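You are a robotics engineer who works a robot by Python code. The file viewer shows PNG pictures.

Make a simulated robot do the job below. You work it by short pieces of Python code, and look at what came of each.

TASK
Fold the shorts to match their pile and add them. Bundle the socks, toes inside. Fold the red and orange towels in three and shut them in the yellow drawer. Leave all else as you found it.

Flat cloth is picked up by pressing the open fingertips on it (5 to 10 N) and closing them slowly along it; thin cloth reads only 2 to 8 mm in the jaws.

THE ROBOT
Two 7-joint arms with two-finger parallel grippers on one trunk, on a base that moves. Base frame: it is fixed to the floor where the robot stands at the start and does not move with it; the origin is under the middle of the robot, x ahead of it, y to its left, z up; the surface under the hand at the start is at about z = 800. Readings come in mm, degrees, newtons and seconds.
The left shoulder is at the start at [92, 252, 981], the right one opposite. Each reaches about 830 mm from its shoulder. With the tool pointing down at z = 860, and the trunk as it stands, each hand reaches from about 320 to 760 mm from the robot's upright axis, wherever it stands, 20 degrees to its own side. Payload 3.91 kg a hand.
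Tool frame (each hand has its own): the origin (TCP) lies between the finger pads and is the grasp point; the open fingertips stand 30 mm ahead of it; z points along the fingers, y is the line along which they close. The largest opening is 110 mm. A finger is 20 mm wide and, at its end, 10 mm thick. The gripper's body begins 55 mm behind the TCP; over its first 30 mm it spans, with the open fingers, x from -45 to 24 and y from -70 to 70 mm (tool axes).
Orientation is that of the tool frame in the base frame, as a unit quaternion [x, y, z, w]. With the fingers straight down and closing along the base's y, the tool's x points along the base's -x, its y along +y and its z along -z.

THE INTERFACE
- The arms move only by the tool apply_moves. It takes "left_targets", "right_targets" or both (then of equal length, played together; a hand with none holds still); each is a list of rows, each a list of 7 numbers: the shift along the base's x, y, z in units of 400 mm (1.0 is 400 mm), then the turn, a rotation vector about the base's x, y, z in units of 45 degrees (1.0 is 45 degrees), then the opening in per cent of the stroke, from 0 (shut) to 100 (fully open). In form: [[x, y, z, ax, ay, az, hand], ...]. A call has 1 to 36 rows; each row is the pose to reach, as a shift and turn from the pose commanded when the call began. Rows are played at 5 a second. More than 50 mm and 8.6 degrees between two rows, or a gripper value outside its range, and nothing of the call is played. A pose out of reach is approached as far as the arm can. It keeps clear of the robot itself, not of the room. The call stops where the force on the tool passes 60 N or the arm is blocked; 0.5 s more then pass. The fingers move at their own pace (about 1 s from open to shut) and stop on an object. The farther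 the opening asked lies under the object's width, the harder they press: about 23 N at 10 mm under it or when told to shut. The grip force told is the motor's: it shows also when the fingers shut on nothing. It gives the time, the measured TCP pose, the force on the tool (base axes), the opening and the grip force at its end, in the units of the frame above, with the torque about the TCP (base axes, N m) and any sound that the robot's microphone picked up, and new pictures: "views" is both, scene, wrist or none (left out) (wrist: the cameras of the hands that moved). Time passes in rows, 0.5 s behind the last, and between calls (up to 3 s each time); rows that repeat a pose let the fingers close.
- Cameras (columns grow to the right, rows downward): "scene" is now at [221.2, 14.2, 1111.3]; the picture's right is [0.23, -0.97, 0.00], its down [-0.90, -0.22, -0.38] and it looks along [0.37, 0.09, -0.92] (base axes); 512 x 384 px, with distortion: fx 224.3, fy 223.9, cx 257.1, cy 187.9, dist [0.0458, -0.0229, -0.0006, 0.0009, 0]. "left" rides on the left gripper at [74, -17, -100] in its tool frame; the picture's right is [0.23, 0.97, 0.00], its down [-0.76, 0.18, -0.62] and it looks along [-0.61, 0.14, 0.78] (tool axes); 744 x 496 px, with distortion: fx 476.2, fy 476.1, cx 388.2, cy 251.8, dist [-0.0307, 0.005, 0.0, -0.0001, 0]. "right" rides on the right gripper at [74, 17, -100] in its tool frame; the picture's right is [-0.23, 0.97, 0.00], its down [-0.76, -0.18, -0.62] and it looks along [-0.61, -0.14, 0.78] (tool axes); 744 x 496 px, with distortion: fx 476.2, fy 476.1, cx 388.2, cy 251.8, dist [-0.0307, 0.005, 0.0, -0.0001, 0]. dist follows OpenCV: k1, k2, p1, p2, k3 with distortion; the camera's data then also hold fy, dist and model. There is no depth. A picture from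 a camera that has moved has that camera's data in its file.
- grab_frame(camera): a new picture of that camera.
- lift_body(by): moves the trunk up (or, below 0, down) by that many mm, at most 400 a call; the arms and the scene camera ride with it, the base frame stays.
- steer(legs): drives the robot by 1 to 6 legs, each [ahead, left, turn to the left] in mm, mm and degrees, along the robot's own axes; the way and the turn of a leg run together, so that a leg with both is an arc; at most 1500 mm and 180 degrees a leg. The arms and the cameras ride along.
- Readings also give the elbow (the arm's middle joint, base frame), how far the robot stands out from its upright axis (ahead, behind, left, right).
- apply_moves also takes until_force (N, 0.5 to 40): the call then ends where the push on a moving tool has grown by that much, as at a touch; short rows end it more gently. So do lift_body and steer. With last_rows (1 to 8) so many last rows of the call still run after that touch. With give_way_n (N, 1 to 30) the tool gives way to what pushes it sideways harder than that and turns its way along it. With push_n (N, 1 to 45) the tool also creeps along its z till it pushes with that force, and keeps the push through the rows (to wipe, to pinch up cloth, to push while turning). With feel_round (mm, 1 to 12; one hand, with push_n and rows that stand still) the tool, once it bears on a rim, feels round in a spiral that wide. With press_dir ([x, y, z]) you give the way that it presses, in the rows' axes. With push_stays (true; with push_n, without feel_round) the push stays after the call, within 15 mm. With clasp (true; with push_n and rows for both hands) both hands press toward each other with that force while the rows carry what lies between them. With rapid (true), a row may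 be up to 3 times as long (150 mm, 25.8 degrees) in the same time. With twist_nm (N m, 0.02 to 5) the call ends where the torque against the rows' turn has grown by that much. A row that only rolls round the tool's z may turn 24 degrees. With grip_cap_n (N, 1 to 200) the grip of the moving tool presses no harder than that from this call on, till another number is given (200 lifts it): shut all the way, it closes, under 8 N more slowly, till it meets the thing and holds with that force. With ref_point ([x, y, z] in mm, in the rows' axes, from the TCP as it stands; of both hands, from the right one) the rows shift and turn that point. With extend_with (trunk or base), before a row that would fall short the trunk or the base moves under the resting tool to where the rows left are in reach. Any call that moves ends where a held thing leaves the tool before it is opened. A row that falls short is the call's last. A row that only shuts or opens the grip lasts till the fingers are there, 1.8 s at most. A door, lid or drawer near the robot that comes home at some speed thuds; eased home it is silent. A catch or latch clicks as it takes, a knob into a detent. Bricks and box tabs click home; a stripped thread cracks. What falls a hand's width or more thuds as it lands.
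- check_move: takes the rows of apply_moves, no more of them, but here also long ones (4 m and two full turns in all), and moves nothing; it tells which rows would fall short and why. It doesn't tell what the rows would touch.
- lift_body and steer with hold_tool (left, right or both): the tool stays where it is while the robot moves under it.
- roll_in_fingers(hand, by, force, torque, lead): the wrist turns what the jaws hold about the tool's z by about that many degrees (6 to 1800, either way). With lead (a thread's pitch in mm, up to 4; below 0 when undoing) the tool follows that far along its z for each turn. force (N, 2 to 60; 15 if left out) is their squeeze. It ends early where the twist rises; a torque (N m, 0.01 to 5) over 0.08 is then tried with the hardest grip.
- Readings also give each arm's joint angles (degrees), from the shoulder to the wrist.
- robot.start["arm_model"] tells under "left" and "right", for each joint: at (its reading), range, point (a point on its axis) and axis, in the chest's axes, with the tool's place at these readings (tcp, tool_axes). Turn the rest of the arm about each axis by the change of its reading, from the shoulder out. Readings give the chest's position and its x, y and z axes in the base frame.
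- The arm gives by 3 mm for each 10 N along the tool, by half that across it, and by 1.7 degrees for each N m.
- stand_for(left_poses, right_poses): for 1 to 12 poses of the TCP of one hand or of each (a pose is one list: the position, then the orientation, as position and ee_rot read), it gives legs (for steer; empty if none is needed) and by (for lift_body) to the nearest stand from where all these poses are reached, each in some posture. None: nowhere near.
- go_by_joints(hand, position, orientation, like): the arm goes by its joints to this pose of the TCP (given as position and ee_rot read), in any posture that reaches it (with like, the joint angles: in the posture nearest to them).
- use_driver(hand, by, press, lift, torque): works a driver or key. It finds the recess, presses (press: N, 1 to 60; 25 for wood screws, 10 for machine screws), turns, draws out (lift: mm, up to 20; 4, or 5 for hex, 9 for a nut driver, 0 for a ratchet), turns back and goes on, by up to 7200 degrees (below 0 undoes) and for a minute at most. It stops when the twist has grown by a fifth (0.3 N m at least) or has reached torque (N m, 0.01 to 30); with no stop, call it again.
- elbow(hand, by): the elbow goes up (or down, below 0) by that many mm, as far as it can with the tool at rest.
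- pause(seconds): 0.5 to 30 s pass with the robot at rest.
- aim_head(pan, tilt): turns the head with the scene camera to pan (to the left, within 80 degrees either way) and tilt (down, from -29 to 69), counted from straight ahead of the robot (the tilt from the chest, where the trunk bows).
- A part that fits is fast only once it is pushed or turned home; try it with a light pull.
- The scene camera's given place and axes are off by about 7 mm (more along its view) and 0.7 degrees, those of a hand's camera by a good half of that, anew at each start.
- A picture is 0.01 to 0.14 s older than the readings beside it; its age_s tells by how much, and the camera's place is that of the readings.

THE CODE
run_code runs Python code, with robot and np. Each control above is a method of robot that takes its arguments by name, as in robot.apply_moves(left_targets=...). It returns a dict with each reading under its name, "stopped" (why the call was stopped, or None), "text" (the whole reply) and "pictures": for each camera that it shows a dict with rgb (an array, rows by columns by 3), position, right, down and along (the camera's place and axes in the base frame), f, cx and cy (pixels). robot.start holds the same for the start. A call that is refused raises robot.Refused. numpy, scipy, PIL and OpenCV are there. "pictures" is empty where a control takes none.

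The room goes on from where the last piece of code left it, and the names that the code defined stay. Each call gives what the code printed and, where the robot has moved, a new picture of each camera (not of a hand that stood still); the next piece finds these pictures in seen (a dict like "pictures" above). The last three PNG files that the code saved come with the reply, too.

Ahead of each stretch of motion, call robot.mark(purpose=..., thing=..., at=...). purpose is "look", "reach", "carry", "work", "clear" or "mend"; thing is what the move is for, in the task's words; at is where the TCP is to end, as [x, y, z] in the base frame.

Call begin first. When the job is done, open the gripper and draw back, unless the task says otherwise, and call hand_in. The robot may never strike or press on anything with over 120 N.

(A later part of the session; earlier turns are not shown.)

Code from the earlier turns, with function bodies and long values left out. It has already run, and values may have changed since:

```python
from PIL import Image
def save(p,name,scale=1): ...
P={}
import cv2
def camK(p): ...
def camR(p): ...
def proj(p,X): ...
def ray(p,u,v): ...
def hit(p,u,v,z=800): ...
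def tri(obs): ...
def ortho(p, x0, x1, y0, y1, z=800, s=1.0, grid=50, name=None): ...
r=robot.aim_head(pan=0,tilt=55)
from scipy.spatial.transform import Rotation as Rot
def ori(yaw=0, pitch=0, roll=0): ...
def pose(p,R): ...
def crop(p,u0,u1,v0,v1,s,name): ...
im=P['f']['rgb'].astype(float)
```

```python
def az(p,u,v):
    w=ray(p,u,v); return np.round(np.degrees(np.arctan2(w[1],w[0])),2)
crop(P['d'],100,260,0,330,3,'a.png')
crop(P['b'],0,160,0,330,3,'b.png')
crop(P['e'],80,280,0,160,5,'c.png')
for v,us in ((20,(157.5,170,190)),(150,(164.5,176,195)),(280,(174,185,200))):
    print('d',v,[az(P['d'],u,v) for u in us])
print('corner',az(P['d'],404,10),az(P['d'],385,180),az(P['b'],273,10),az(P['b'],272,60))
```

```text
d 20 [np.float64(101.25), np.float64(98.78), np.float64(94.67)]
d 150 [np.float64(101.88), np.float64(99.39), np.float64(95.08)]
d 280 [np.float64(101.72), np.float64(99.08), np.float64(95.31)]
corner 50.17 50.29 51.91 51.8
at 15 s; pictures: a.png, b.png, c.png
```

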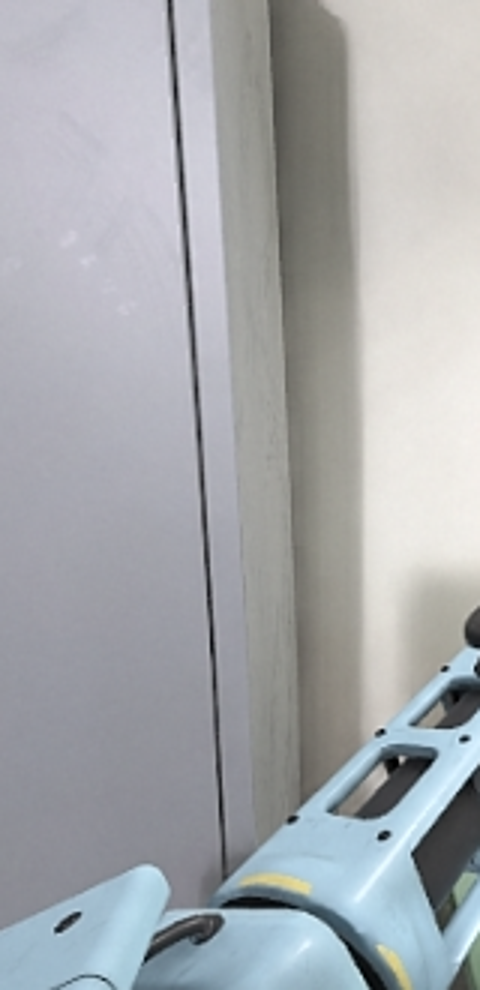

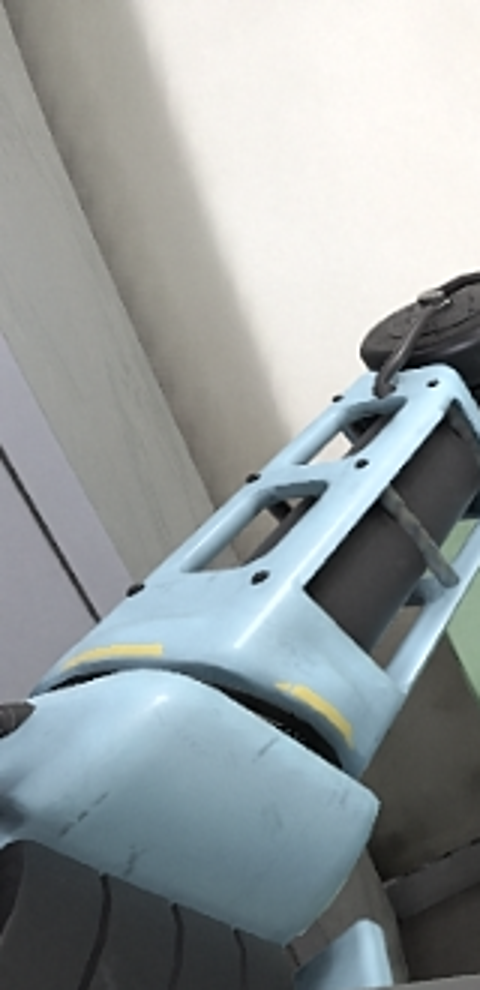

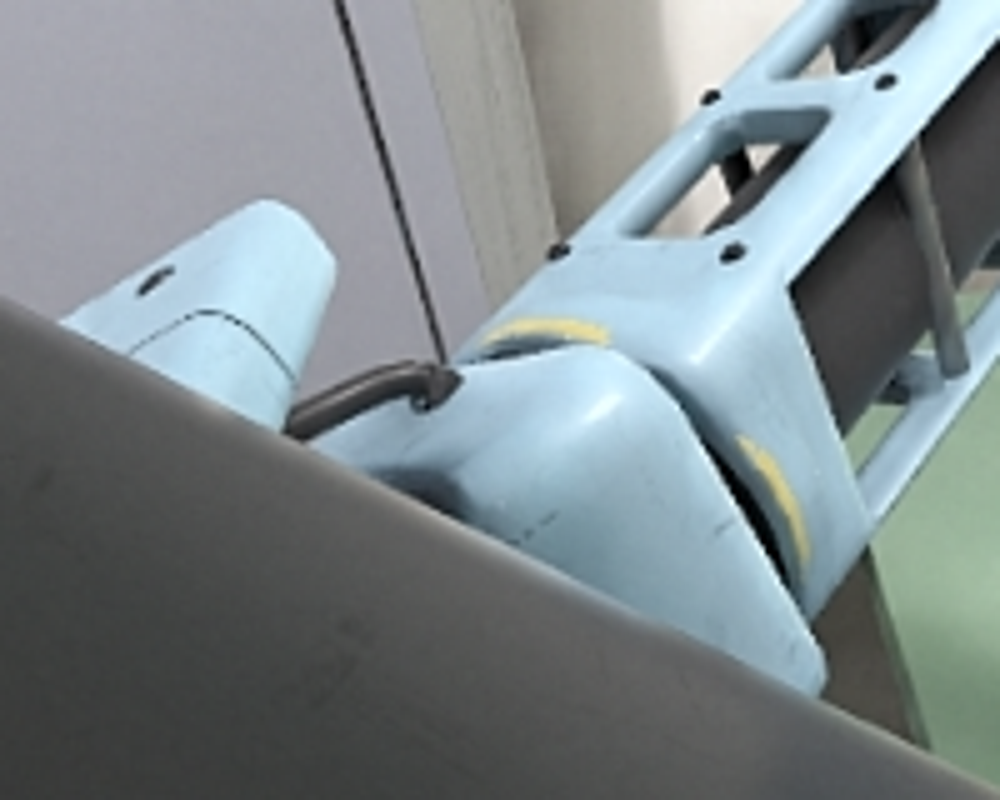

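```python
def isect(p1,a1,p2,a2):
    d1=np.array([np.cos(np.radians(a1)),np.sin(np.radians(a1))]);d2=np.array([np.cos(np.radians(a2)),np.sin(np.radians(a2))])
    t=np.linalg.solve(np.stack([d1,-d2],1),np.array(p2['position'][:2])-np.array(p1['position'][:2]))
    return (np.array(p1['position'][:2])+t[0]*d1).round()
for nm,(ud,vd),(ub,vb) in (('line',(100+215/3,770/3),(45/3,530/3)),('front',(100+248/3,760/3),(70/3,475/3)),('back',(100+295/3,700/3),(165/3,410/3))):
    a1=az(P['d'],ud,vd);a2=az(P['b'],ub,vb); print(nm,a1,a2,isect(P['d'],a1,P['b'],a2))
print(isect(P['d'],50.25,P['b'],51.85))
print(hit(P['e'],418,48),hit(P['e'],290,57))
```

```text
line 101.93 104.97 [ 56. 686.]
front 99.29 102.72 [ 91. 642.]
back 95.23 97.14 [  83. 1157.]
[1141. 1254.]
[960.98330555 945.01351596 800.        ] [454.81171748 958.54279897 800.        ]
at 15 s; pictures: none, as the robot has not moved
```

```python
robot.mark(purpose="look",thing="yellow drawer and room under the table",at=[236,274,929])
r=robot.steer(legs=[[-280,-40,0]])
print(r['text'])
P['i']=r['pictures']['scene']; save(P['i'],'a.png',2)
```

```text
time_s: 17.4
left_position: [240.4, 271.8, 929.6]
left_ee_rot: [-0.002, 1.0, -0.001, 0.003]
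left_ft_force: [-0.4, 0.2, 0.1]
left_wrist_torque: [-0.01, -0.05, 0.0]
left_grip_width: 110.0
left_grasp_force: 0.2
left_joint angles: [149.8, 56.2, -96.6, 101.9, 105.1, -99.4, 46.7]
left_elbow: [11.0, 470.9, 1060.1]
right_position: [257.3, -206.4, 930.1]
right_ee_rot: [0.004, 1.0, 0.001, 0.002]
right_ft_force: [-0.6, 0.3, 0.0]
right_wrist_torque: [-0.04, -0.06, 0.0]
right_grip_width: 110.0
right_grasp_force: 0.1
right_joint angles: [145.3, 35.2, -91.6, 96.3, 106.1, -97.1, 62.3]
right_elbow: [88.1, -460.0, 1072.8]
trunk travel left (down, up): [-240.0, 275.0]
robot x, y, heading: [-276.6, -37.5, 0.0]
stands out: [580.0, 320.0, 580.0, 480.0]
chest position: [-201.5, -40.4, 993.2]
chest axes: [[0.8015, -0.0029, -0.598], [0.0037, 1.0, 0.0001], [0.598, -0.0023, 0.8015]]
head pan, tilt: [-0.1, 55.1]
at 17 s; pictures: scene, right, left, a.png
```

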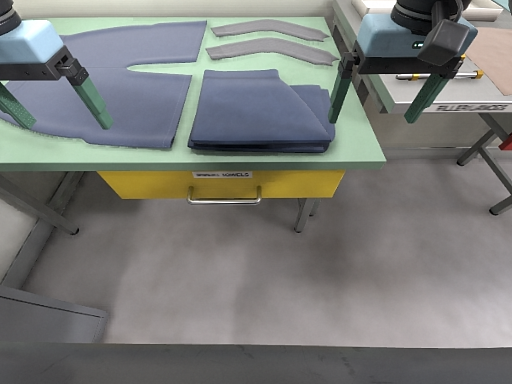

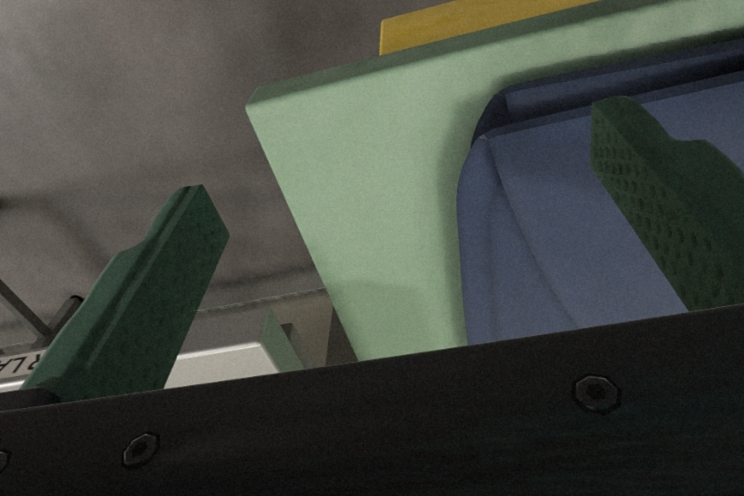

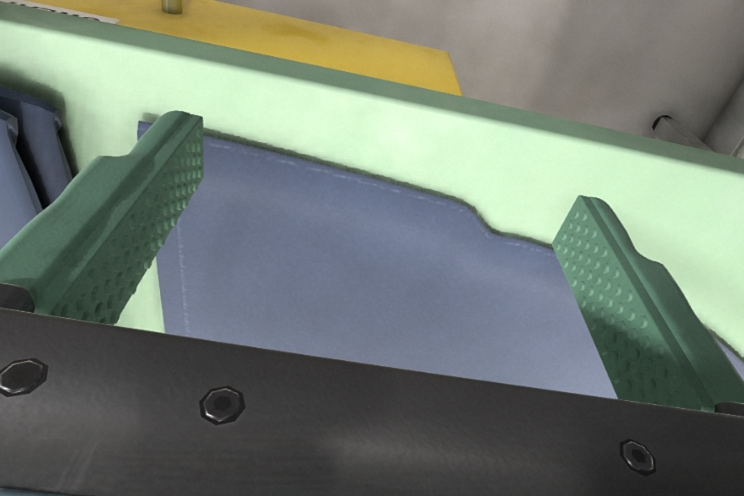

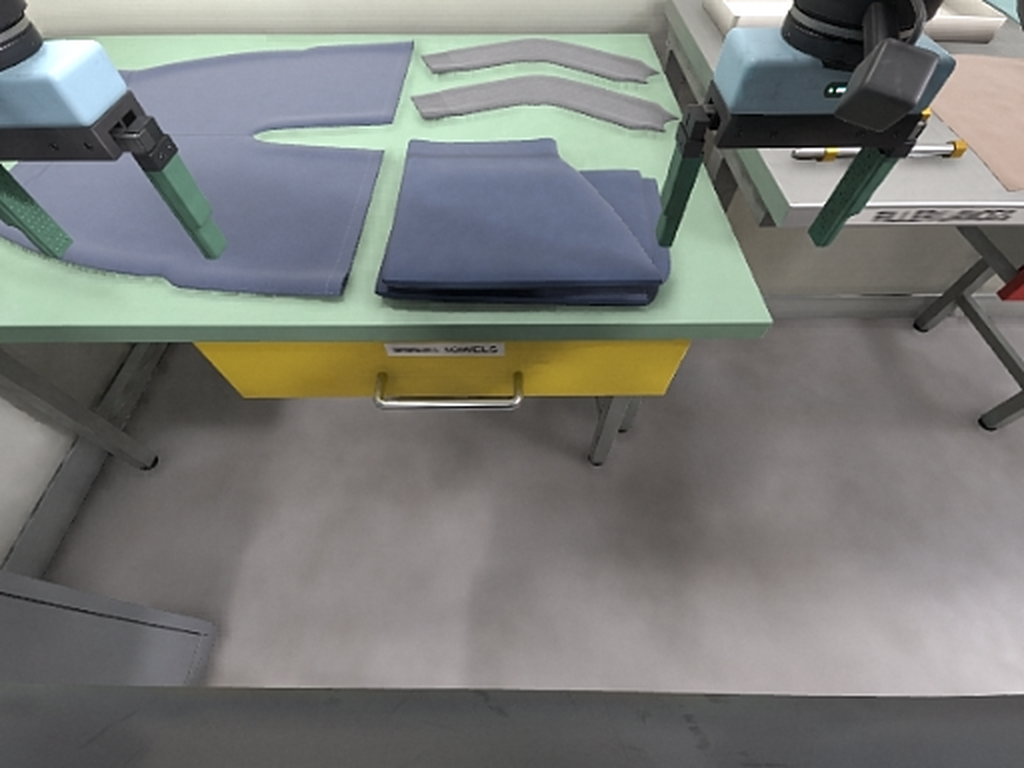

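```python
P['iL']=seen['left'];P['iR']=seen['right']
print('cab corner floor',hit(P['i'],108,312,0).round(), 'legs',hit(P['i'],76,232,0).round(),hit(P['i'],298,231,0).round())
r=robot.aim_head(pan=38,tilt=30); P['j']=r['pictures']['scene']; save(P['j'],'a.png',2)
r=robot.aim_head(pan=-80,tilt=20); P['k']=r['pictures']['scene']; save(P['k'],'b.png',2)
r=robot.aim_head(pan=-35,tilt=35); P['l']=r['pictures']['scene']; save(P['l'],'c.png',2)
```

```text
cab corner floor [ 91. 609.   0.] legs [468. 917.   0.] [ 464. -264.    0.]
at 23 s; pictures: scene, a.png, b.png, c.png
```

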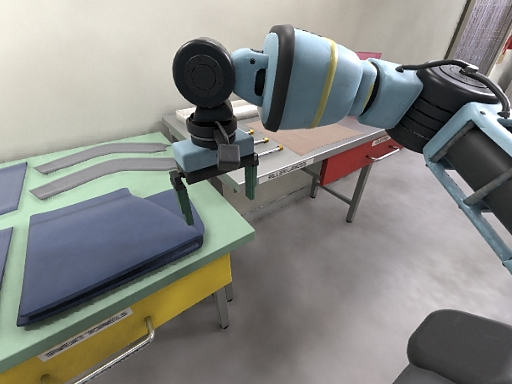

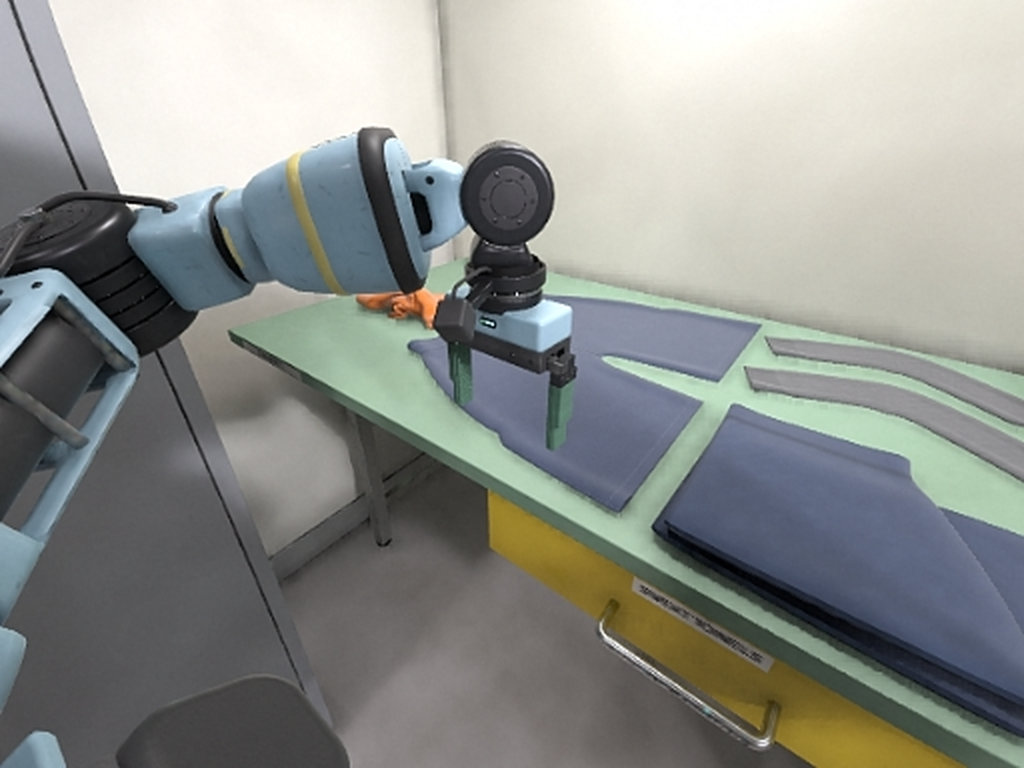

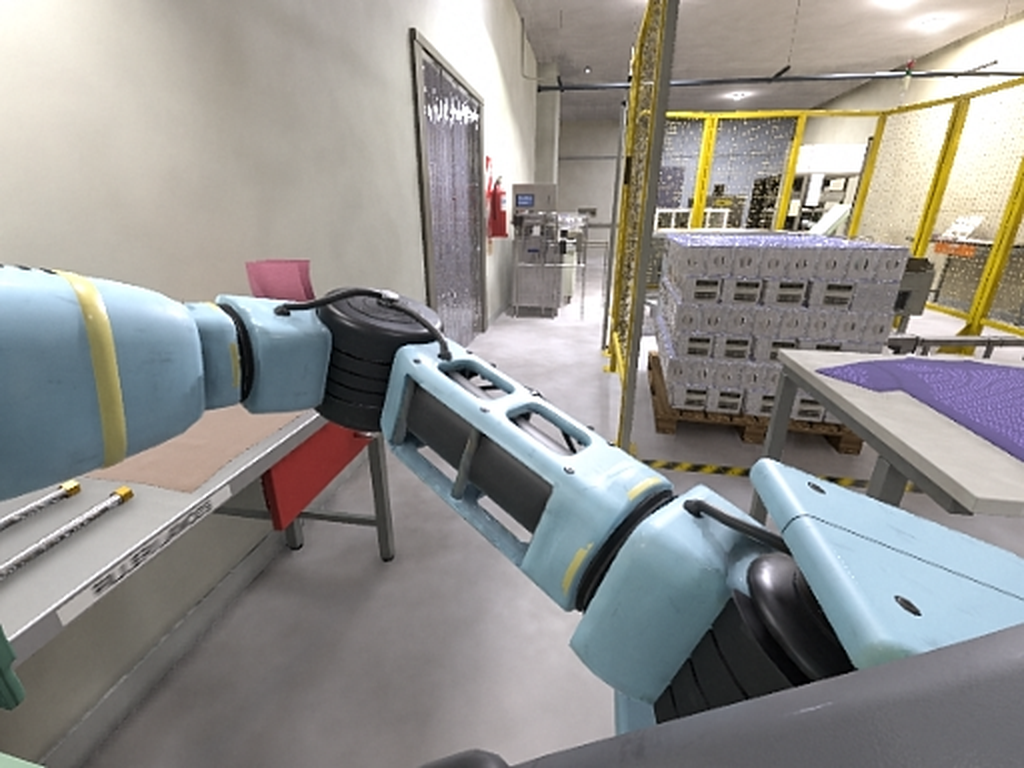

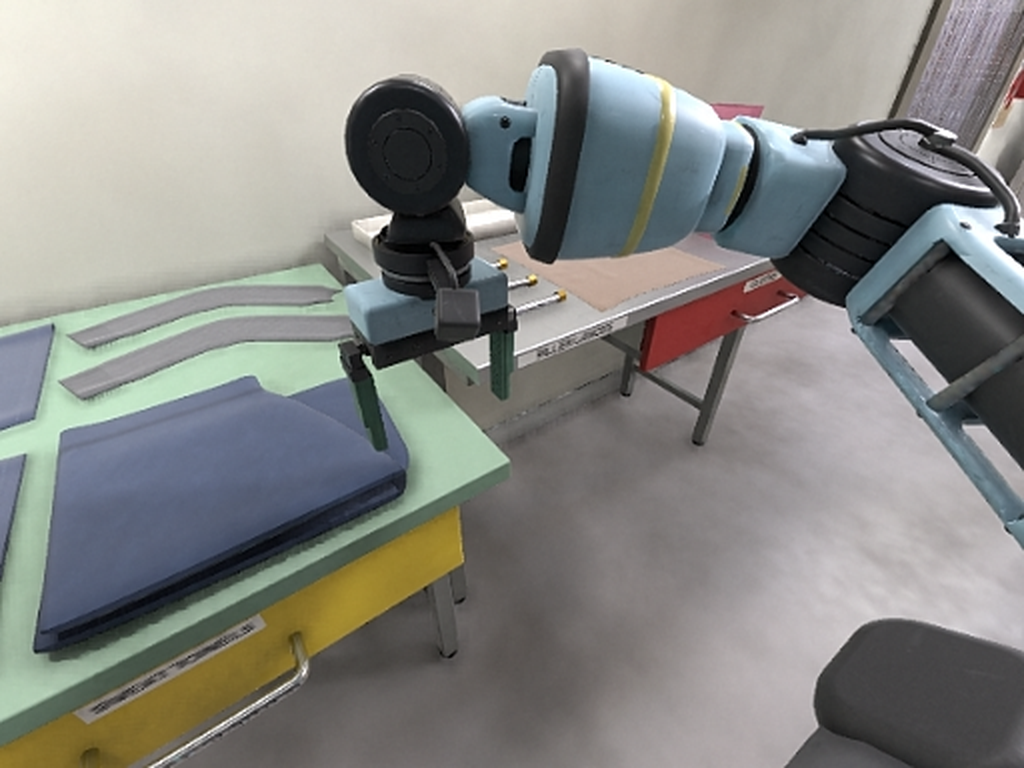

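```python
def gam(p,u0,u1,v0,v1,s,name,g=0.6):
    im=p['rgb'].astype(float)
    Image.fromarray((255*(im/255)**g).astype(np.uint8)[v0:v1,u0:u1]).resize(((u1-u0)*s,(v1-v0)*s),Image.BICUBIC).save(name)
gam(P['i'],160,400,10,210,6,'a.png')
gam(P['j'],160,512,130,384,4,'b.png')
ortho(P['j'],230,1000,50,1000,s=1.3,name='c.png')
```

```text
at 23 s; pictures: a.png, b.png, c.png
```

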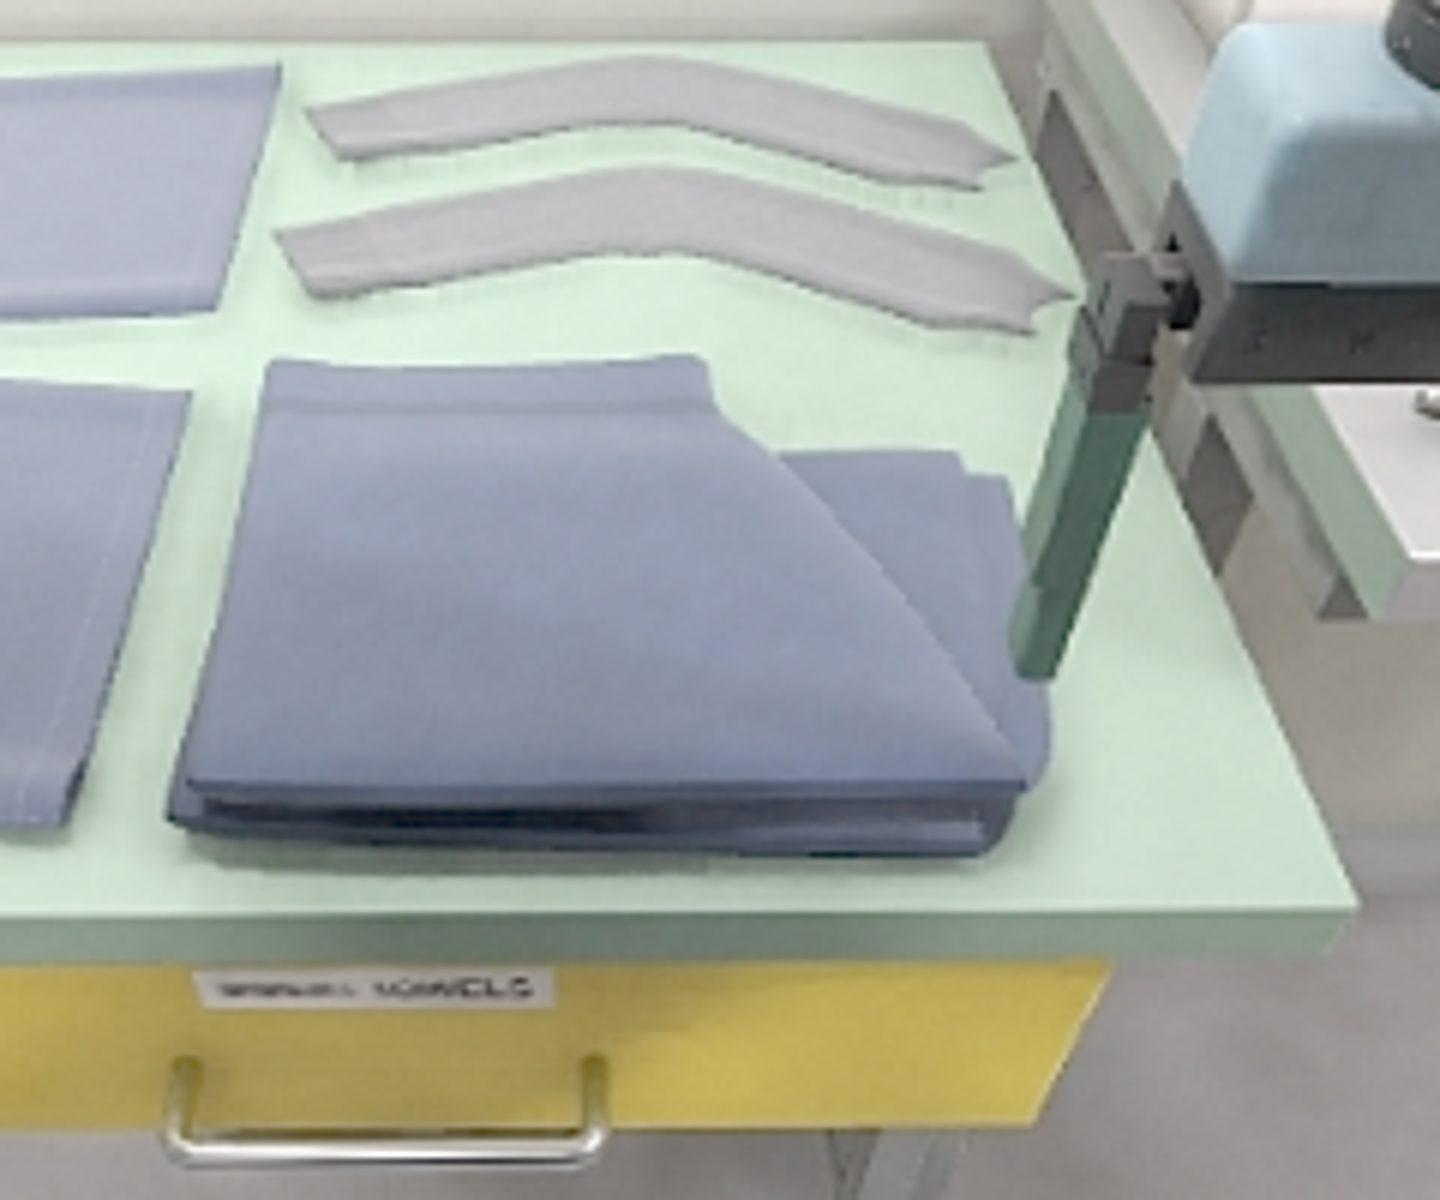

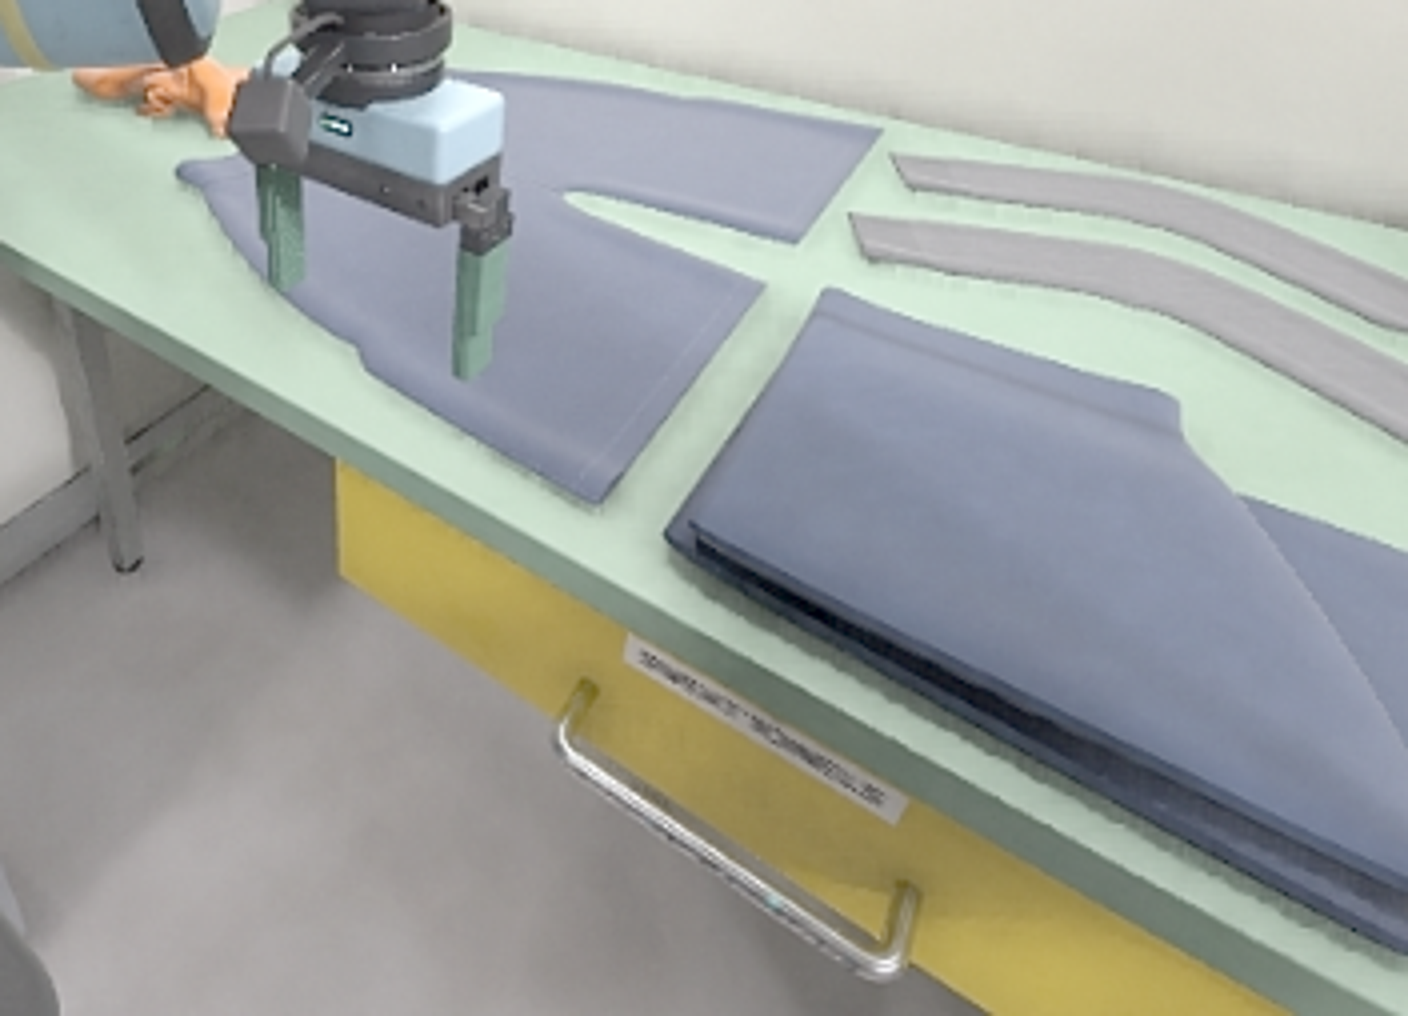

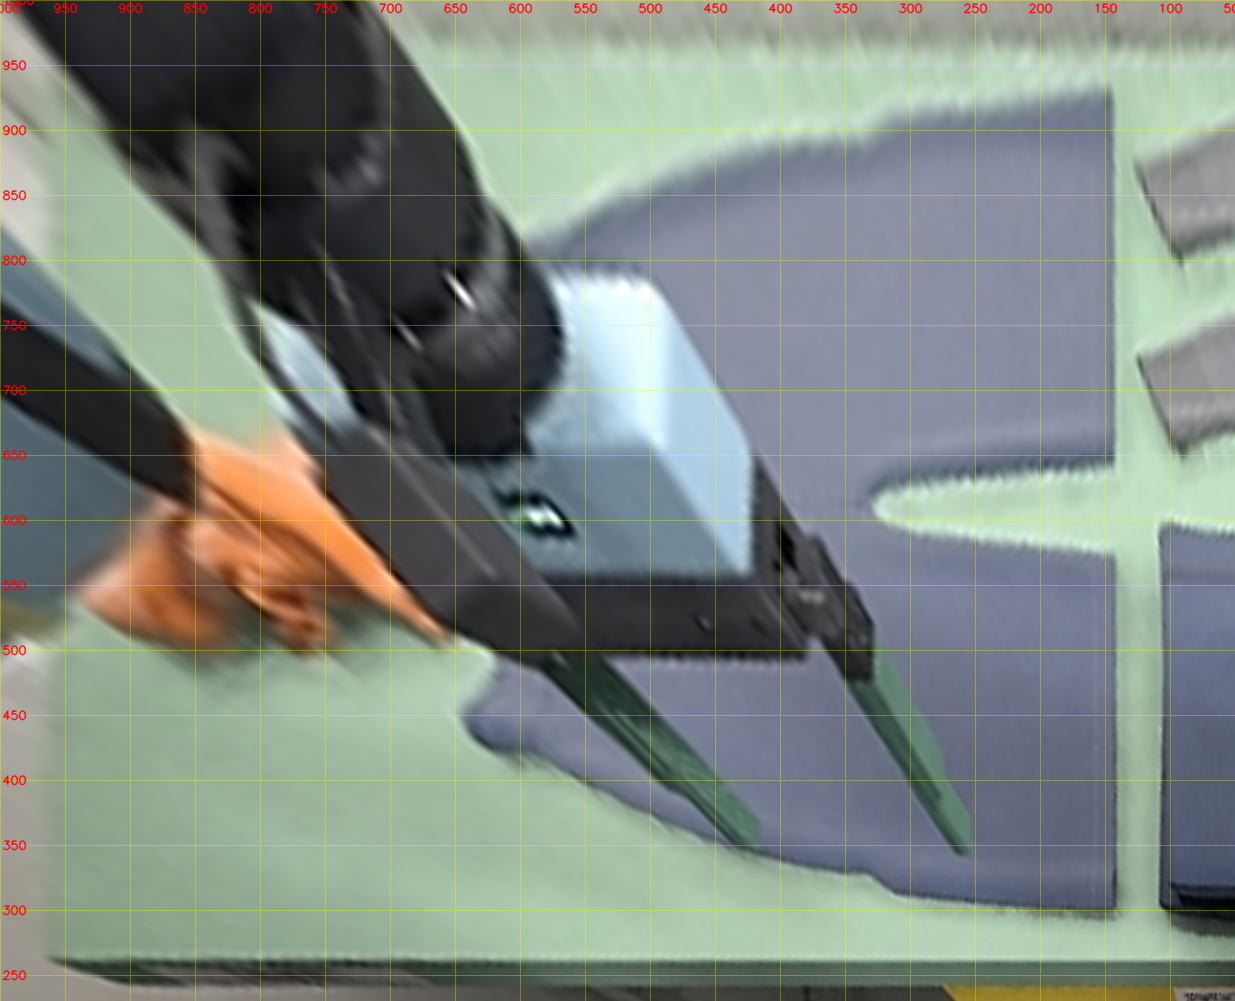

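```python
I=lambda u,v:(P['i'],160+u/6-.5,10+v/6-.5)
J=lambda u,v:(P['j'],160+u/4-.5,130+v/4-.5)
Hh=lambda u,v:(P['h'],160+u/5-.5,130+v/5-.5)
F=lambda u,v:(P['f'],170+u/4-.5,150+v/4-.5)
np.set_printoptions(precision=1,suppress=True,linewidth=160)
print('pile FL',tri([I(268,358),J(824,288),Hh(232,78),F(432,63)]))
print('pile FR',tri([I(705,356),J(1178,395),Hh(728,77),F(842,157)]))
print('pile NL top',tri([I(188,780),J(692,522),F(220,608)]))
print('pile NL low',tri([I(166,820),J(665,540),Hh(98,835),F(197,605)]))
print('pile NR top',tri([I(1025,780),Hh(1228,838)]))
print('hem top',tri([I(958,452),Hh(1038,220),F(1120,362)]))
print('hem low',tri([I(1005,477),Hh(1100,253),F(1179,416)]))
print('inner hem',tri([I(193,392),J(767,286),Hh(150,88),F(367,51)]))
print('table corner',tri([I(1358,906),(P['h'],490,327.5),(P['l'],254.5,231.5)]))
print('handle L post',tri([I(188,1065),J(587,688)]),'R',tri([I(594,1065),J(908,892)]))
print('handle L',tri([I(180,1148),J(565,748)]),'R',tri([I(590,1146),J(885,965)]))
print('drawer BL',tri([(P['i'],122,198.5),J(340,573)]),'BR',tri([I(1033,1125),(P['l'],232,280.5)]))

AM=robot.start['arm_model']
def fk(side,q):
    m=AM[side]; T=np.eye(4); pts=[];axs=[]
    for i in range(7):
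        a=np.array(m['axis'][i]);a=a/np.linalg.norm(a);p=np.array(m['point'][i])
        pts.append(T[:3,:3]@p+T[:3,3]);axs.append(T[:3,:3]@a)
        R=Rot.from_rotvec(a*np.radians(q[i]-m['at'][i])).as_matrix()
        M=np.eye(4);M[:3,:3]=R;M[:3,3]=p-R@p;T=T@M
    return T[:3,:3]@np.array(m['tcp'])+T[:3,3],T[:3,:3]@np.array(m['tool_axes']).T,np.array(pts),np.array(axs)
def chest_of(r): return np.array(r['chest position']),np.array(r['chest axes']).T
def ik(side,pos,R,chest,q0,it=150):
    cp,cR=chest; pt=cR.T@(np.array(pos)-cp); Rt=cR.T@R.as_matrix()
    q=np.array(q0,float); lim=np.array(AM[side]['range'])
    for k in range(it):
        p,Rm,pts,axs=fk(side,q)
        e=np.r_[pt-p,200*Rot.from_matrix(Rt@Rm.T).as_rotvec()]
        if np.linalg.norm(e)<.3: break
        Jm=np.vstack([np.cross(axs,p-pts).T,200*axs.T])
        free=np.ones(7,bool)
        for _ in range(3):
            Jf=Jm*free; dq=np.degrees(Jf.T@np.linalg.solve(Jf@Jf.T+400*np.eye(6),e))
            bad=((q<=lim[:,0]+2)&(dq<0))|((q>=lim[:,1]-2)&(dq>0))
            if not (bad&free).any(): break
            free&=~bad
        dq*=min(1,10/max(1e-6,np.abs(dq).max())); q=np.clip(q+dq,lim[:,0]+2,lim[:,1]-2)
    return q,np.linalg.norm(e),cp+cR@pts[3]
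c0=chest_of(robot.start)
for s in('left','right'):
    p,R,pts,_=fk(s,robot.start[s+'_joint angles']);print(c0[0]+c0[1]@p,c0[0]+c0[1]@pts[3])
def chest_at(x,y,h=0,c=c0):
    Rz=Rot.from_euler('z',h,degrees=True).as_matrix(); return Rz@c[0]+[x,y,0],Rz@c[1]
for bx,by,h in((60,230,0),(100,230,0),(60,230,10)):
  for pit in(0,15,25,35,45):
    R=ori(0,pit);z=R.apply([0,0,1])
    out=[]
    for s,t in(('left',[790,590,800]),('right',[905,165,800]),('right',[315,165,800]),('left',[430,590,800])):
        q,e,el=ik(s,np.array(t)-30*z,R,chest_at(bx,by,h),AM[s]['at']); out.append((round(e),round(q[3])))
    print(bx,by,h,pit,out)
```

```text
pile FL (array([557.4,  99.4, 818.2]), [[-1.8, -0.1], [1.4, 1.2], [-0.5, -0.9], [0.6, 0.1]])
pile FR (array([558., -91., 820.]), [[-1.8, -0.7], [2.4, 2.3], [-1.0, -1.7], [0.8, 1.0]])
pile NL top (array([295.8,  91.5, 820.3]), [[-2.1, -1.4], [0.7, 2.3], [1.0, -0.6]])
pile NL low (array([294.6, 102.2, 802.6]), [[-1.7, -1.0], [0.5, 1.8], [-0.1, -2.0], [0.5, 1.6]])
pile NR top (array([ 289.7, -183.3,  819.7]), [[-0.9, 0.4], [1.5, -0.3]])
hem top (array([ 495.2, -196.6,  809.2]), [[-0.6, 0.6], [-0.7, -1.6], [1.9, 1.7]])
hem low (array([ 480.2, -214.4,  807.5]), [[-0.4, 0.4], [-0.8, -1.0], [1.7, 1.2]])
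inner hem (array([579.2, 140.9, 792. ]), [[-1.5, -0.4], [0.7, 1.0], [-0.4, -1.1], [0.6, 0.6]])
table corner (array([ 259. , -294.7,  788.7]), [[-0.5, 1.5], [1.0, 0.0], [-0.6, -1.0]])
handle L post (array([321.5, 139.8, 619.9]), [[0.1, -0.5], [-0.3, 0.4]]) R (array([332. , -47.3, 604.6]), [[0.2, -0.6], [-0.6, 0.7]])
handle L (array([263.8, 127.9, 642.8]), [[0.2, -1.0], [-0.7, 0.9]]) R (array([286.8, -45.1, 606.2]), [[0.2, -1.0], [-0.8, 1.1]])
drawer BL (array([322.6, 353.3, 564.1]), [[0.3, -1.1], [-0.7, 0.8]]) BR (array([ 269.4, -232.5,  642.2]), [[0.2, 0.5], [-0.4, -0.4]])
[516.4 313.7 929.4] [ 286.2  512.  1060.2]
[ 535.  -164.3  929.9] [ 366.2 -419.3 1072.5]
60 230 0 0 [(4, 11), (100, 16), (11, 142), (0, 135)]
60 230 0 15 [(0, 57), (60, 16), (35, 142), (13, 142)]
60 230 0 25 [(0, 71), (34, 16), (48, 142), (37, 142)]
60 230 0 35 [(0, 82), (9, 11), (55, 142), (60, 142)]
60 230 0 45 [(0, 90), (0, 37), (57, 142), (77, 142)]
100 230 0 0 [(0, 48), (71, 16), (29, 142), (1, 142)]
100 230 0 15 [(0, 72), (31, 16), (48, 142), (38, 142)]
100 230 0 25 [(0, 84), (4, 11), (55, 142), (61, 142)]
100 230 0 35 [(0, 93), (0, 44), (59, 142), (81, 142)]
100 230 0 45 [(0, 100), (0, 58), (70, 142), (96, 142)]
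60 230 10 0 [(36, 4), (65, 16), (41, 142), (0, 127)]
60 230 10 15 [(0, 29), (25, 16), (62, 142), (0, 138)]
60 230 10 25 [(0, 54), (0, 21), (70, 142), (12, 142)]
60 230 10 35 [(0, 68), (0, 49), (72, 142), (36, 142)]
60 230 10 45 [(0, 77), (0, 62), (73, 142), (57, 142)]
at 23 s; pictures: none, as the robot has not moved
```

```python
S=r
def cur(side,st=None):
    st=st or S
    return np.array(st[side+'_position'],float),Rot.from_quat(st[side+'_ee_rot'])
def row(p0,R0,p,R,g):
    return [float(v) for v in (np.array(p)-p0)/400]+[float(v) for v in (R*R0.inv()).as_rotvec(degrees=True)/45]+[float(np.clip(g/110*100,0,100))]
p0,R0=cur('right'); bx,by,_=S['robot x, y, heading']
for z in (790,680,560):
    R=ori(0,-30,50)
    rows=[row(p0,R0,[bx+450,by-100,z+50],ori(0,-10,30),0)]+[row(p0,R0,[bx+x,by,z],R,0) for x in range(340,60,-20)]
    c=robot.check_move(right_targets=rows); print(z,c['text'],'\n')
```

```text
790 right hand would fall short: row 10, 11, 12, 13, 14, 15 (row 10: joint 4 at its end (1 is at the shoulder); short by 20.0 mm and 0.0 degrees; the last pose is in reach with the trunk moved by 200.0 mm; with extend_with the robot looks for a place from which the rows are in reach) 

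680 right hand would fall short: row 15 (row 15: joint 4 at its end (1 is at the shoulder); short by 18.0 mm and 0.0 degrees; the last pose is in reach with the trunk moved by 50.0 mm; with extend_with the robot looks for a place from which the rows are in reach) 

560 every row is in reach
at 23 s; pictures: scene
```

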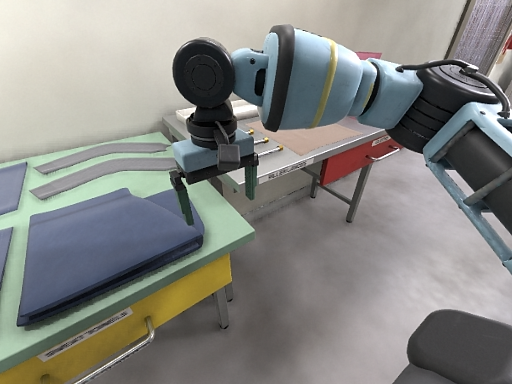

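```python
for z,R in ((790,ori(0,-75,40)),(690,ori(0,-65,35)),(560,ori(0,-50,40)),(420,ori(0,-30,30))):
    xs=list(range(280,-140,-20))
    rows=[row(p0,R0,[bx+400,by-100,z+50],ori(0,-25,30),0)]+[row(p0,R0,[bx+x,by,z],R,0) for x in xs]
    c=robot.check_move(right_targets=rows); print(z,c['text'],'\n')
print(list(enumerate(xs,2)))
```

```text
790 right hand would fall short: row 10, 11, 12, 13, 14, 15, 16, 17, 18, 19, 20, 21, 22 (row 10: the arm would meet the robot's body; short by 15.0 mm and 0.0 degrees; no clear posture reaches the last pose from here; it does with the base 200.0 mm ahead and 0.0 to the left and the trunk moved by -150.0; with extend_with the robot looks for a place from which the rows are in reach) 

690 right hand would fall short: row 14, 15, 16, 17, 18, 19, 20, 21, 22 (row 14: the arm would meet the robot's body; short by 14.0 mm and 0.0 degrees; no clear posture reaches the last pose from here; it does with the base -200.0 mm ahead and 0.0 to the left; with extend_with the robot looks for a place from which the rows are in reach) 

560 right hand would fall short: row 13, 14, 15, 16, 17, 18, 19, 20, 21, 22 (row 13: the arm would meet the robot's body; short by 16.0 mm and 0.0 degrees; no clear posture reaches the last pose from here; it does with the base -200.0 mm ahead and 0.0 to the left; with extend_with the robot looks for a place from which the rows are in reach) 

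420 right hand would fall short: row 7, 8, 9, 10, 11, 12, 13, 14, 15, 16, 17, 18, 19, 20, 21, 22 (row 7: the arm would meet the robot's body; short by 16.0 mm and 0.0 degrees; no clear posture reaches the last pose from here; it does with the base 141.0 mm ahead and 141.0 to the left; with extend_with the robot looks for a place from which the rows are in reach) 

[(2, 280), (3, 260), (4, 240), (5, 220), (6, 200), (7, 180), (8, 160), (9, 140), (10, 120), (11, 100), (12, 80), (13, 60), (14, 40), (15, 20), (16, 0), (17, -20), (18, -40), (19, -60), (20, -80), (21, -100), (22, -120)]
at 23 s; pictures: scene
```

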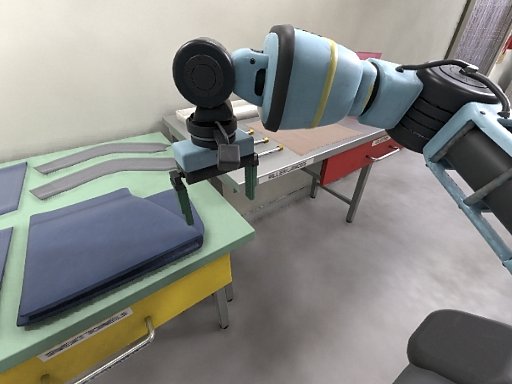

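```python
import re
for yo in (0,-70,-130,-190):
  for z in (780,):
    R=ori(0,-100,30); zt=R.apply([0,0,1])
    xs=list(range(200,-100,-10))
    rows=[row(p0,R0,[bx+400,by-100,z],ori(0,-35,30),0),row(p0,R0,[bx+300,by-100,z-20],ori(0,-75,30),0)]+[row(p0,R0,np.array([bx+x,by+yo,z])-30*zt,R,0) for x in xs]
    t=robot.check_move(right_targets=rows)['text']
    m=re.search(r'\(row (\d+): ([^;]*); short by ([\d.]+)',t)
    print(yo,z,(xs[int(m.group(1))-3]+float(m.group(3)),m.group(2)) if m else t)
for bx_,by_,h in((150,230,0),(140,230,10),(130,220,15),(150,230,15),(150,200,10),(160,230,10)):
  for pit in(0,8):
    out=[]
    for s,t,yw in(('left',[800,560,800],-90),('right',[902,180,800],90)):
        R=ori(yw,pit);z=R.apply([0,0,1])
        q,e,el=ik(s,np.array(t)-30*z,R,chest_at(bx_,by_,h),AM[s]['at']); out.append((round(e),q.round()))
    print(bx_,by_,h,pit,out)
```

```text
0 780 (93.0, "the arm would meet the robot's body")
-70 780 (92.0, "the arm would meet the robot's body")
-130 780 (91.0, "the arm would meet the robot's body")
-190 780 (91.0, "the arm would meet the robot's body")
150 230 0 0 [(0, array([134.,  40., -97.,  68.,  96., -90., -63.])), (36, array([131.,  -9., -93.,  16.,  94., -87., -65.]))]
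150 230 0 8 [(0, array([135.,  46., -98.,  78.,  92., -83., -57.])), (15, array([130., -10., -94.,  16.,  91., -83., -64.]))]
140 230 10 0 [(0, array([132.,  16., -96.,  43.,  97., -91., -74.])), (9, array([131.,  -1., -94.,  11.,  94., -91., -68.]))]
140 230 10 8 [(0, array([133.,  24., -96.,  59.,  93., -83., -66.])), (0, array([131.,  11., -94.,  38.,  91., -85., -53.]))]
130 220 15 0 [(7, array([131.,  -3., -95.,  11.,  96., -92., -91.])), (2, array([131.,   4., -94.,  11.,  94., -93., -68.]))]
130 220 15 8 [(0, array([132.,  11., -95.,  40.,  94., -84., -76.])), (0, array([132.,  19., -95.,  44.,  90., -85., -50.]))]
150 230 15 0 [(0, array([132.,   6., -95.,  33.,  97., -92., -79.])), (0, array([131.,  18., -94.,  39.,  94., -92., -54.]))]
150 230 15 8 [(0, array([132.,  16., -95.,  53.,  93., -83., -69.])), (0, array([133.,  25., -95.,  56.,  90., -85., -44.]))]
150 200 10 0 [(0, array([133.,  21., -96.,  46.,  96., -91., -75.])), (9, array([131.,  -4., -93.,  11.,  94., -91., -65.]))]
150 200 10 8 [(0, array([133.,  29., -96.,  61.,  93., -83., -68.])), (0, array([132.,   8., -94.,  37.,  91., -85., -51.]))]
160 230 10 0 [(0, array([133.,  22., -96.,  54.,  97., -91., -69.])), (0, array([131.,   7., -93.,  28.,  95., -92., -59.]))]
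160 230 10 8 [(0, array([134.,  28., -96.,  67.,  93., -83., -62.])), (0, array([132.,  16., -95.,  50.,  90., -85., -47.]))]
at 23 s; pictures: scene
```

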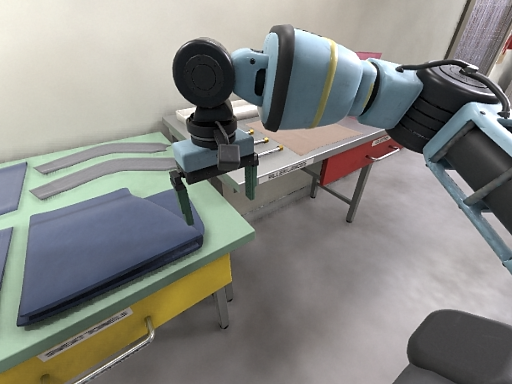

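```python
for z in (830,):
  for x in (700,720,730,740,750,760,780,800,830):
    t=robot.check_move(right_targets=[row(p0,R0,[bx+x,by-252,z],ori(90),50)])['text']
    print(x,z,t[:230])
for z in (1000,1100,1200):
  for x in (700,):
    t=robot.check_move(right_targets=[row(p0,R0,[bx+x,by-252,z],ori(90),50)])['text']
    print(x,z,t[:230])
```

```text
700 830 every row is in reach
720 830 every row is in reach
730 830 every row is in reach
740 830 right hand would fall short: row 1 (row 1: the arm is stretched; short by 9.0 mm and 3.0 degrees; the last pose is in reach with the trunk moved by -50.0 mm; with extend_with the robot looks for a place from which the rows are in 
750 830 right hand would fall short: row 1 (row 1: the arm is stretched; short by 21.0 mm and 7.0 degrees; no clear posture reaches the last pose from here; it does with the base 100.0 mm ahead and 0.0 to the left; it does with the tool t
760 830 right hand would fall short: row 1 (row 1: the arm is stretched; short by 33.0 mm and 11.0 degrees; no clear posture reaches the last pose from here; it does with the base 100.0 mm ahead and 0.0 to the left; it does with the tool 
780 830 right hand would fall short: row 1 (row 1: the arm is stretched; short by 56.0 mm and 17.0 degrees; no clear posture reaches the last pose from here; it does with the base 100.0 mm ahead and 0.0 to the left; it does with the tool 
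800 830 right hand would fall short: row 1 (row 1: the arm is stretched; short by 78.0 mm and 23.0 degrees; no clear posture reaches the last pose from here; it does with the base 200.0 mm ahead and 0.0 to the left; with extend_with the r
830 830 right hand would fall short: row 1 (row 1: the arm is stretched; short by 110.0 mm and 31.0 degrees; no clear posture reaches the last pose from here; it does with the base 200.0 mm ahead and 0.0 to the left; with extend_with the 
700 1000 every row is in reach
700 1100 right hand would fall short: row 1 (row 1: joint 6 at its end (1 is at the shoulder); short by 45.0 mm and 16.0 degrees; no clear posture reaches the last pose from here; it does with the base 100.0 mm ahead and 0.0 to the left; i
700 1200 right hand would fall short: row 1 (row 1: joint 6 at its end (1 is at the shoulder); short by 107.0 mm and 30.0 degrees; no clear posture reaches the last pose from here; it does with the base 100.0 mm ahead and 0.0 to the left a
at 23 s; pictures: scene
```

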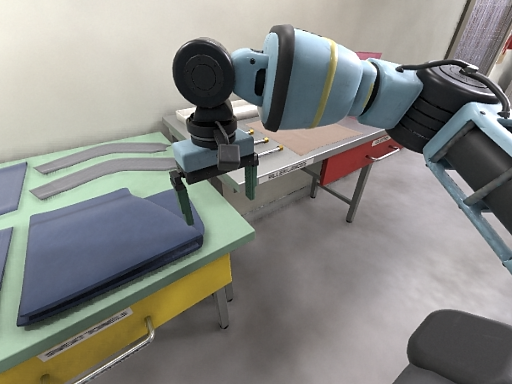

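```python
robot.mark(purpose="reach",thing="shorts",at=[240,272,1060])
S=robot.lift_body(by=130)
print(S['text'])
p0,R0=cur('right'); bx,by,_=S['robot x, y, heading']
for z in (800,760,680):
 for yo in (0,-130,-190):
    R=ori(0,-75,25); zt=R.apply([0,0,1])
    xs=list(range(200,-100,-10))
    rows=[row(p0,R0,[bx+400,by-100,z+50],ori(0,-35,30),0),row(p0,R0,[bx+300,by-100,z],ori(0,-65,30),0)]+[row(p0,R0,np.array([bx+x,by+yo,z])-30*zt,R,0) for x in xs]
    t=robot.check_move(right_targets=rows)['text']
    m=re.search(r'\(row (\d+): ([^;]*); short by ([\d.]+)',t)
    print(yo,z,(xs[int(m.group(1))-3]+float(m.group(3)),m.group(2)) if m else t)
```

```text
time_s: 25.3
left_position: [240.3, 271.7, 1058.7]
left_ee_rot: [-0.003, 1.0, 0.0, 0.001]
left_ft_force: [-0.4, 0.1, 0.4]
left_wrist_torque: [-0.01, -0.06, 0.0]
left_grip_width: 110.0
left_grasp_force: 0.0
left_joint angles: [118.1, 50.6, -63.7, 96.4, 92.2, -115.3, 46.5]
left_elbow: [27.1, 451.0, 1115.9]
right_position: [257.3, -206.7, 1059.3]
right_ee_rot: [0.005, 1.0, 0.0, 0.003]
right_ft_force: [-0.1, 0.1, -0.2]
right_wrist_torque: [0.0, 0.0, 0.0]
right_grip_width: 110.0
right_grasp_force: 0.1
right_joint angles: [118.9, 29.6, -64.5, 90.6, 89.6, -115.2, 61.2]
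right_elbow: [94.1, -433.9, 1117.9]
trunk travel left (down, up): [-370.0, 145.0]
robot x, y, heading: [-277.1, -37.6, 0.0]
stands out: [580.0, 300.0, 570.0, 470.0]
chest position: [-224.6, -40.0, 1116.7]
chest axes: [[0.8725, -0.0032, -0.4887], [0.0037, 1.0, 0.0], [0.4887, -0.0018, 0.8725]]
head pan, tilt: [-34.9, 35.1]
0 800 (34.0, "the arm would meet the robot's body")
-130 800 (32.0, "the arm would meet the robot's body")
-190 800 (31.0, "the arm would meet the robot's body")
0 760 (11.0, "the arm would meet the robot's body")
-130 760 (10.0, "the arm would meet the robot's body")
-190 760 (9.0, "the arm would meet the robot's body")
0 680 (-34.0, "the arm would meet the robot's body")
-130 680 (-60.0, "the arm would meet the robot's body")
-190 680 (-62.0, "the arm would meet the robot's body")
at 25 s; pictures: scene, right, left
```

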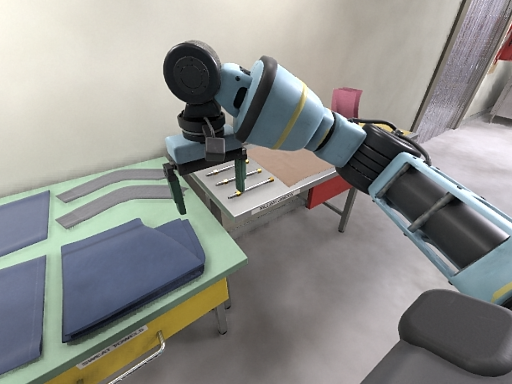

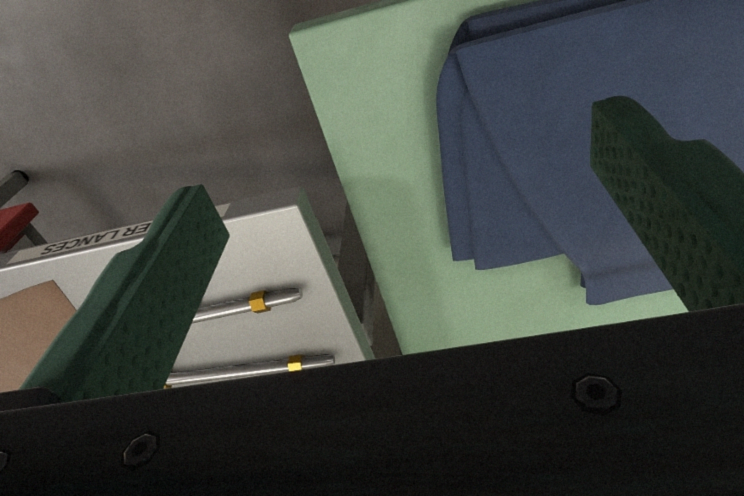

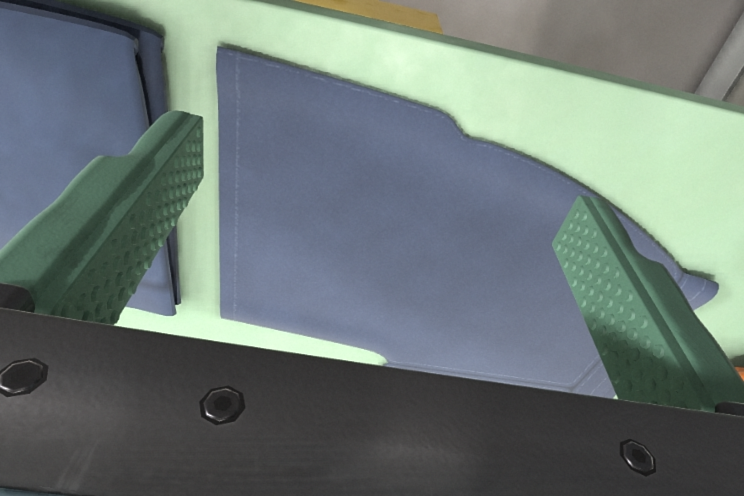

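```python
P['mL']=seen['left'];P['mR']=seen['right']
c1=(np.array(S['chest position'])-[-277.1,-40.0,0],np.array(S['chest axes']).T)
robot.mark(purpose="reach",thing="shorts",at=[630,660,1059])
S=robot.steer(legs=[[215,45,0],[208,270,10]])
print(S['text'])
r=robot.aim_head(pan=0,tilt=55); P['m']=r['pictures']['scene']; save(P['m'],'a.png',2)
ortho(P['m'],230,1000,-100,950,z=798,s=1.3,name='b.png')
```

```text
time_s: 29.8
left_position: [580.2, 687.8, 1059.0]
left_ee_rot: [-0.09, 0.996, 0.0, 0.002]
left_ft_force: [-0.2, 0.0, 0.1]
left_wrist_torque: [0.0, -0.03, 0.0]
left_grip_width: 110.0
left_grasp_force: 0.1
left_joint angles: [118.2, 50.6, -63.7, 96.4, 92.1, -115.3, 46.5]
left_elbow: [338.0, 826.9, 1115.8]
right_position: [680.1, 219.7, 1059.9]
right_ee_rot: [-0.082, 0.997, 0.0, 0.003]
right_ft_force: [-0.4, 0.0, -0.1]
right_wrist_torque: [0.0, -0.05, 0.0]
right_grip_width: 110.0
right_grasp_force: 0.0
right_joint angles: [119.0, 29.6, -64.5, 90.5, 89.7, -115.2, 61.2]
right_elbow: [559.1, -32.9, 1117.9]
trunk travel left (down, up): [-371.0, 143.0]
robot x, y, heading: [121.5, 290.1, 10.0]
stands out: [580.0, 300.0, 570.0, 470.0]
chest position: [176.6, 299.7, 1116.9]
chest axes: [[0.8597, 0.1485, -0.4887], [-0.1704, 0.9854, -0.0003], [0.4815, 0.0835, 0.8725]]
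head pan, tilt: [-34.9, 35.1]
at 31 s; pictures: scene, right, left, a.png, b.png
```

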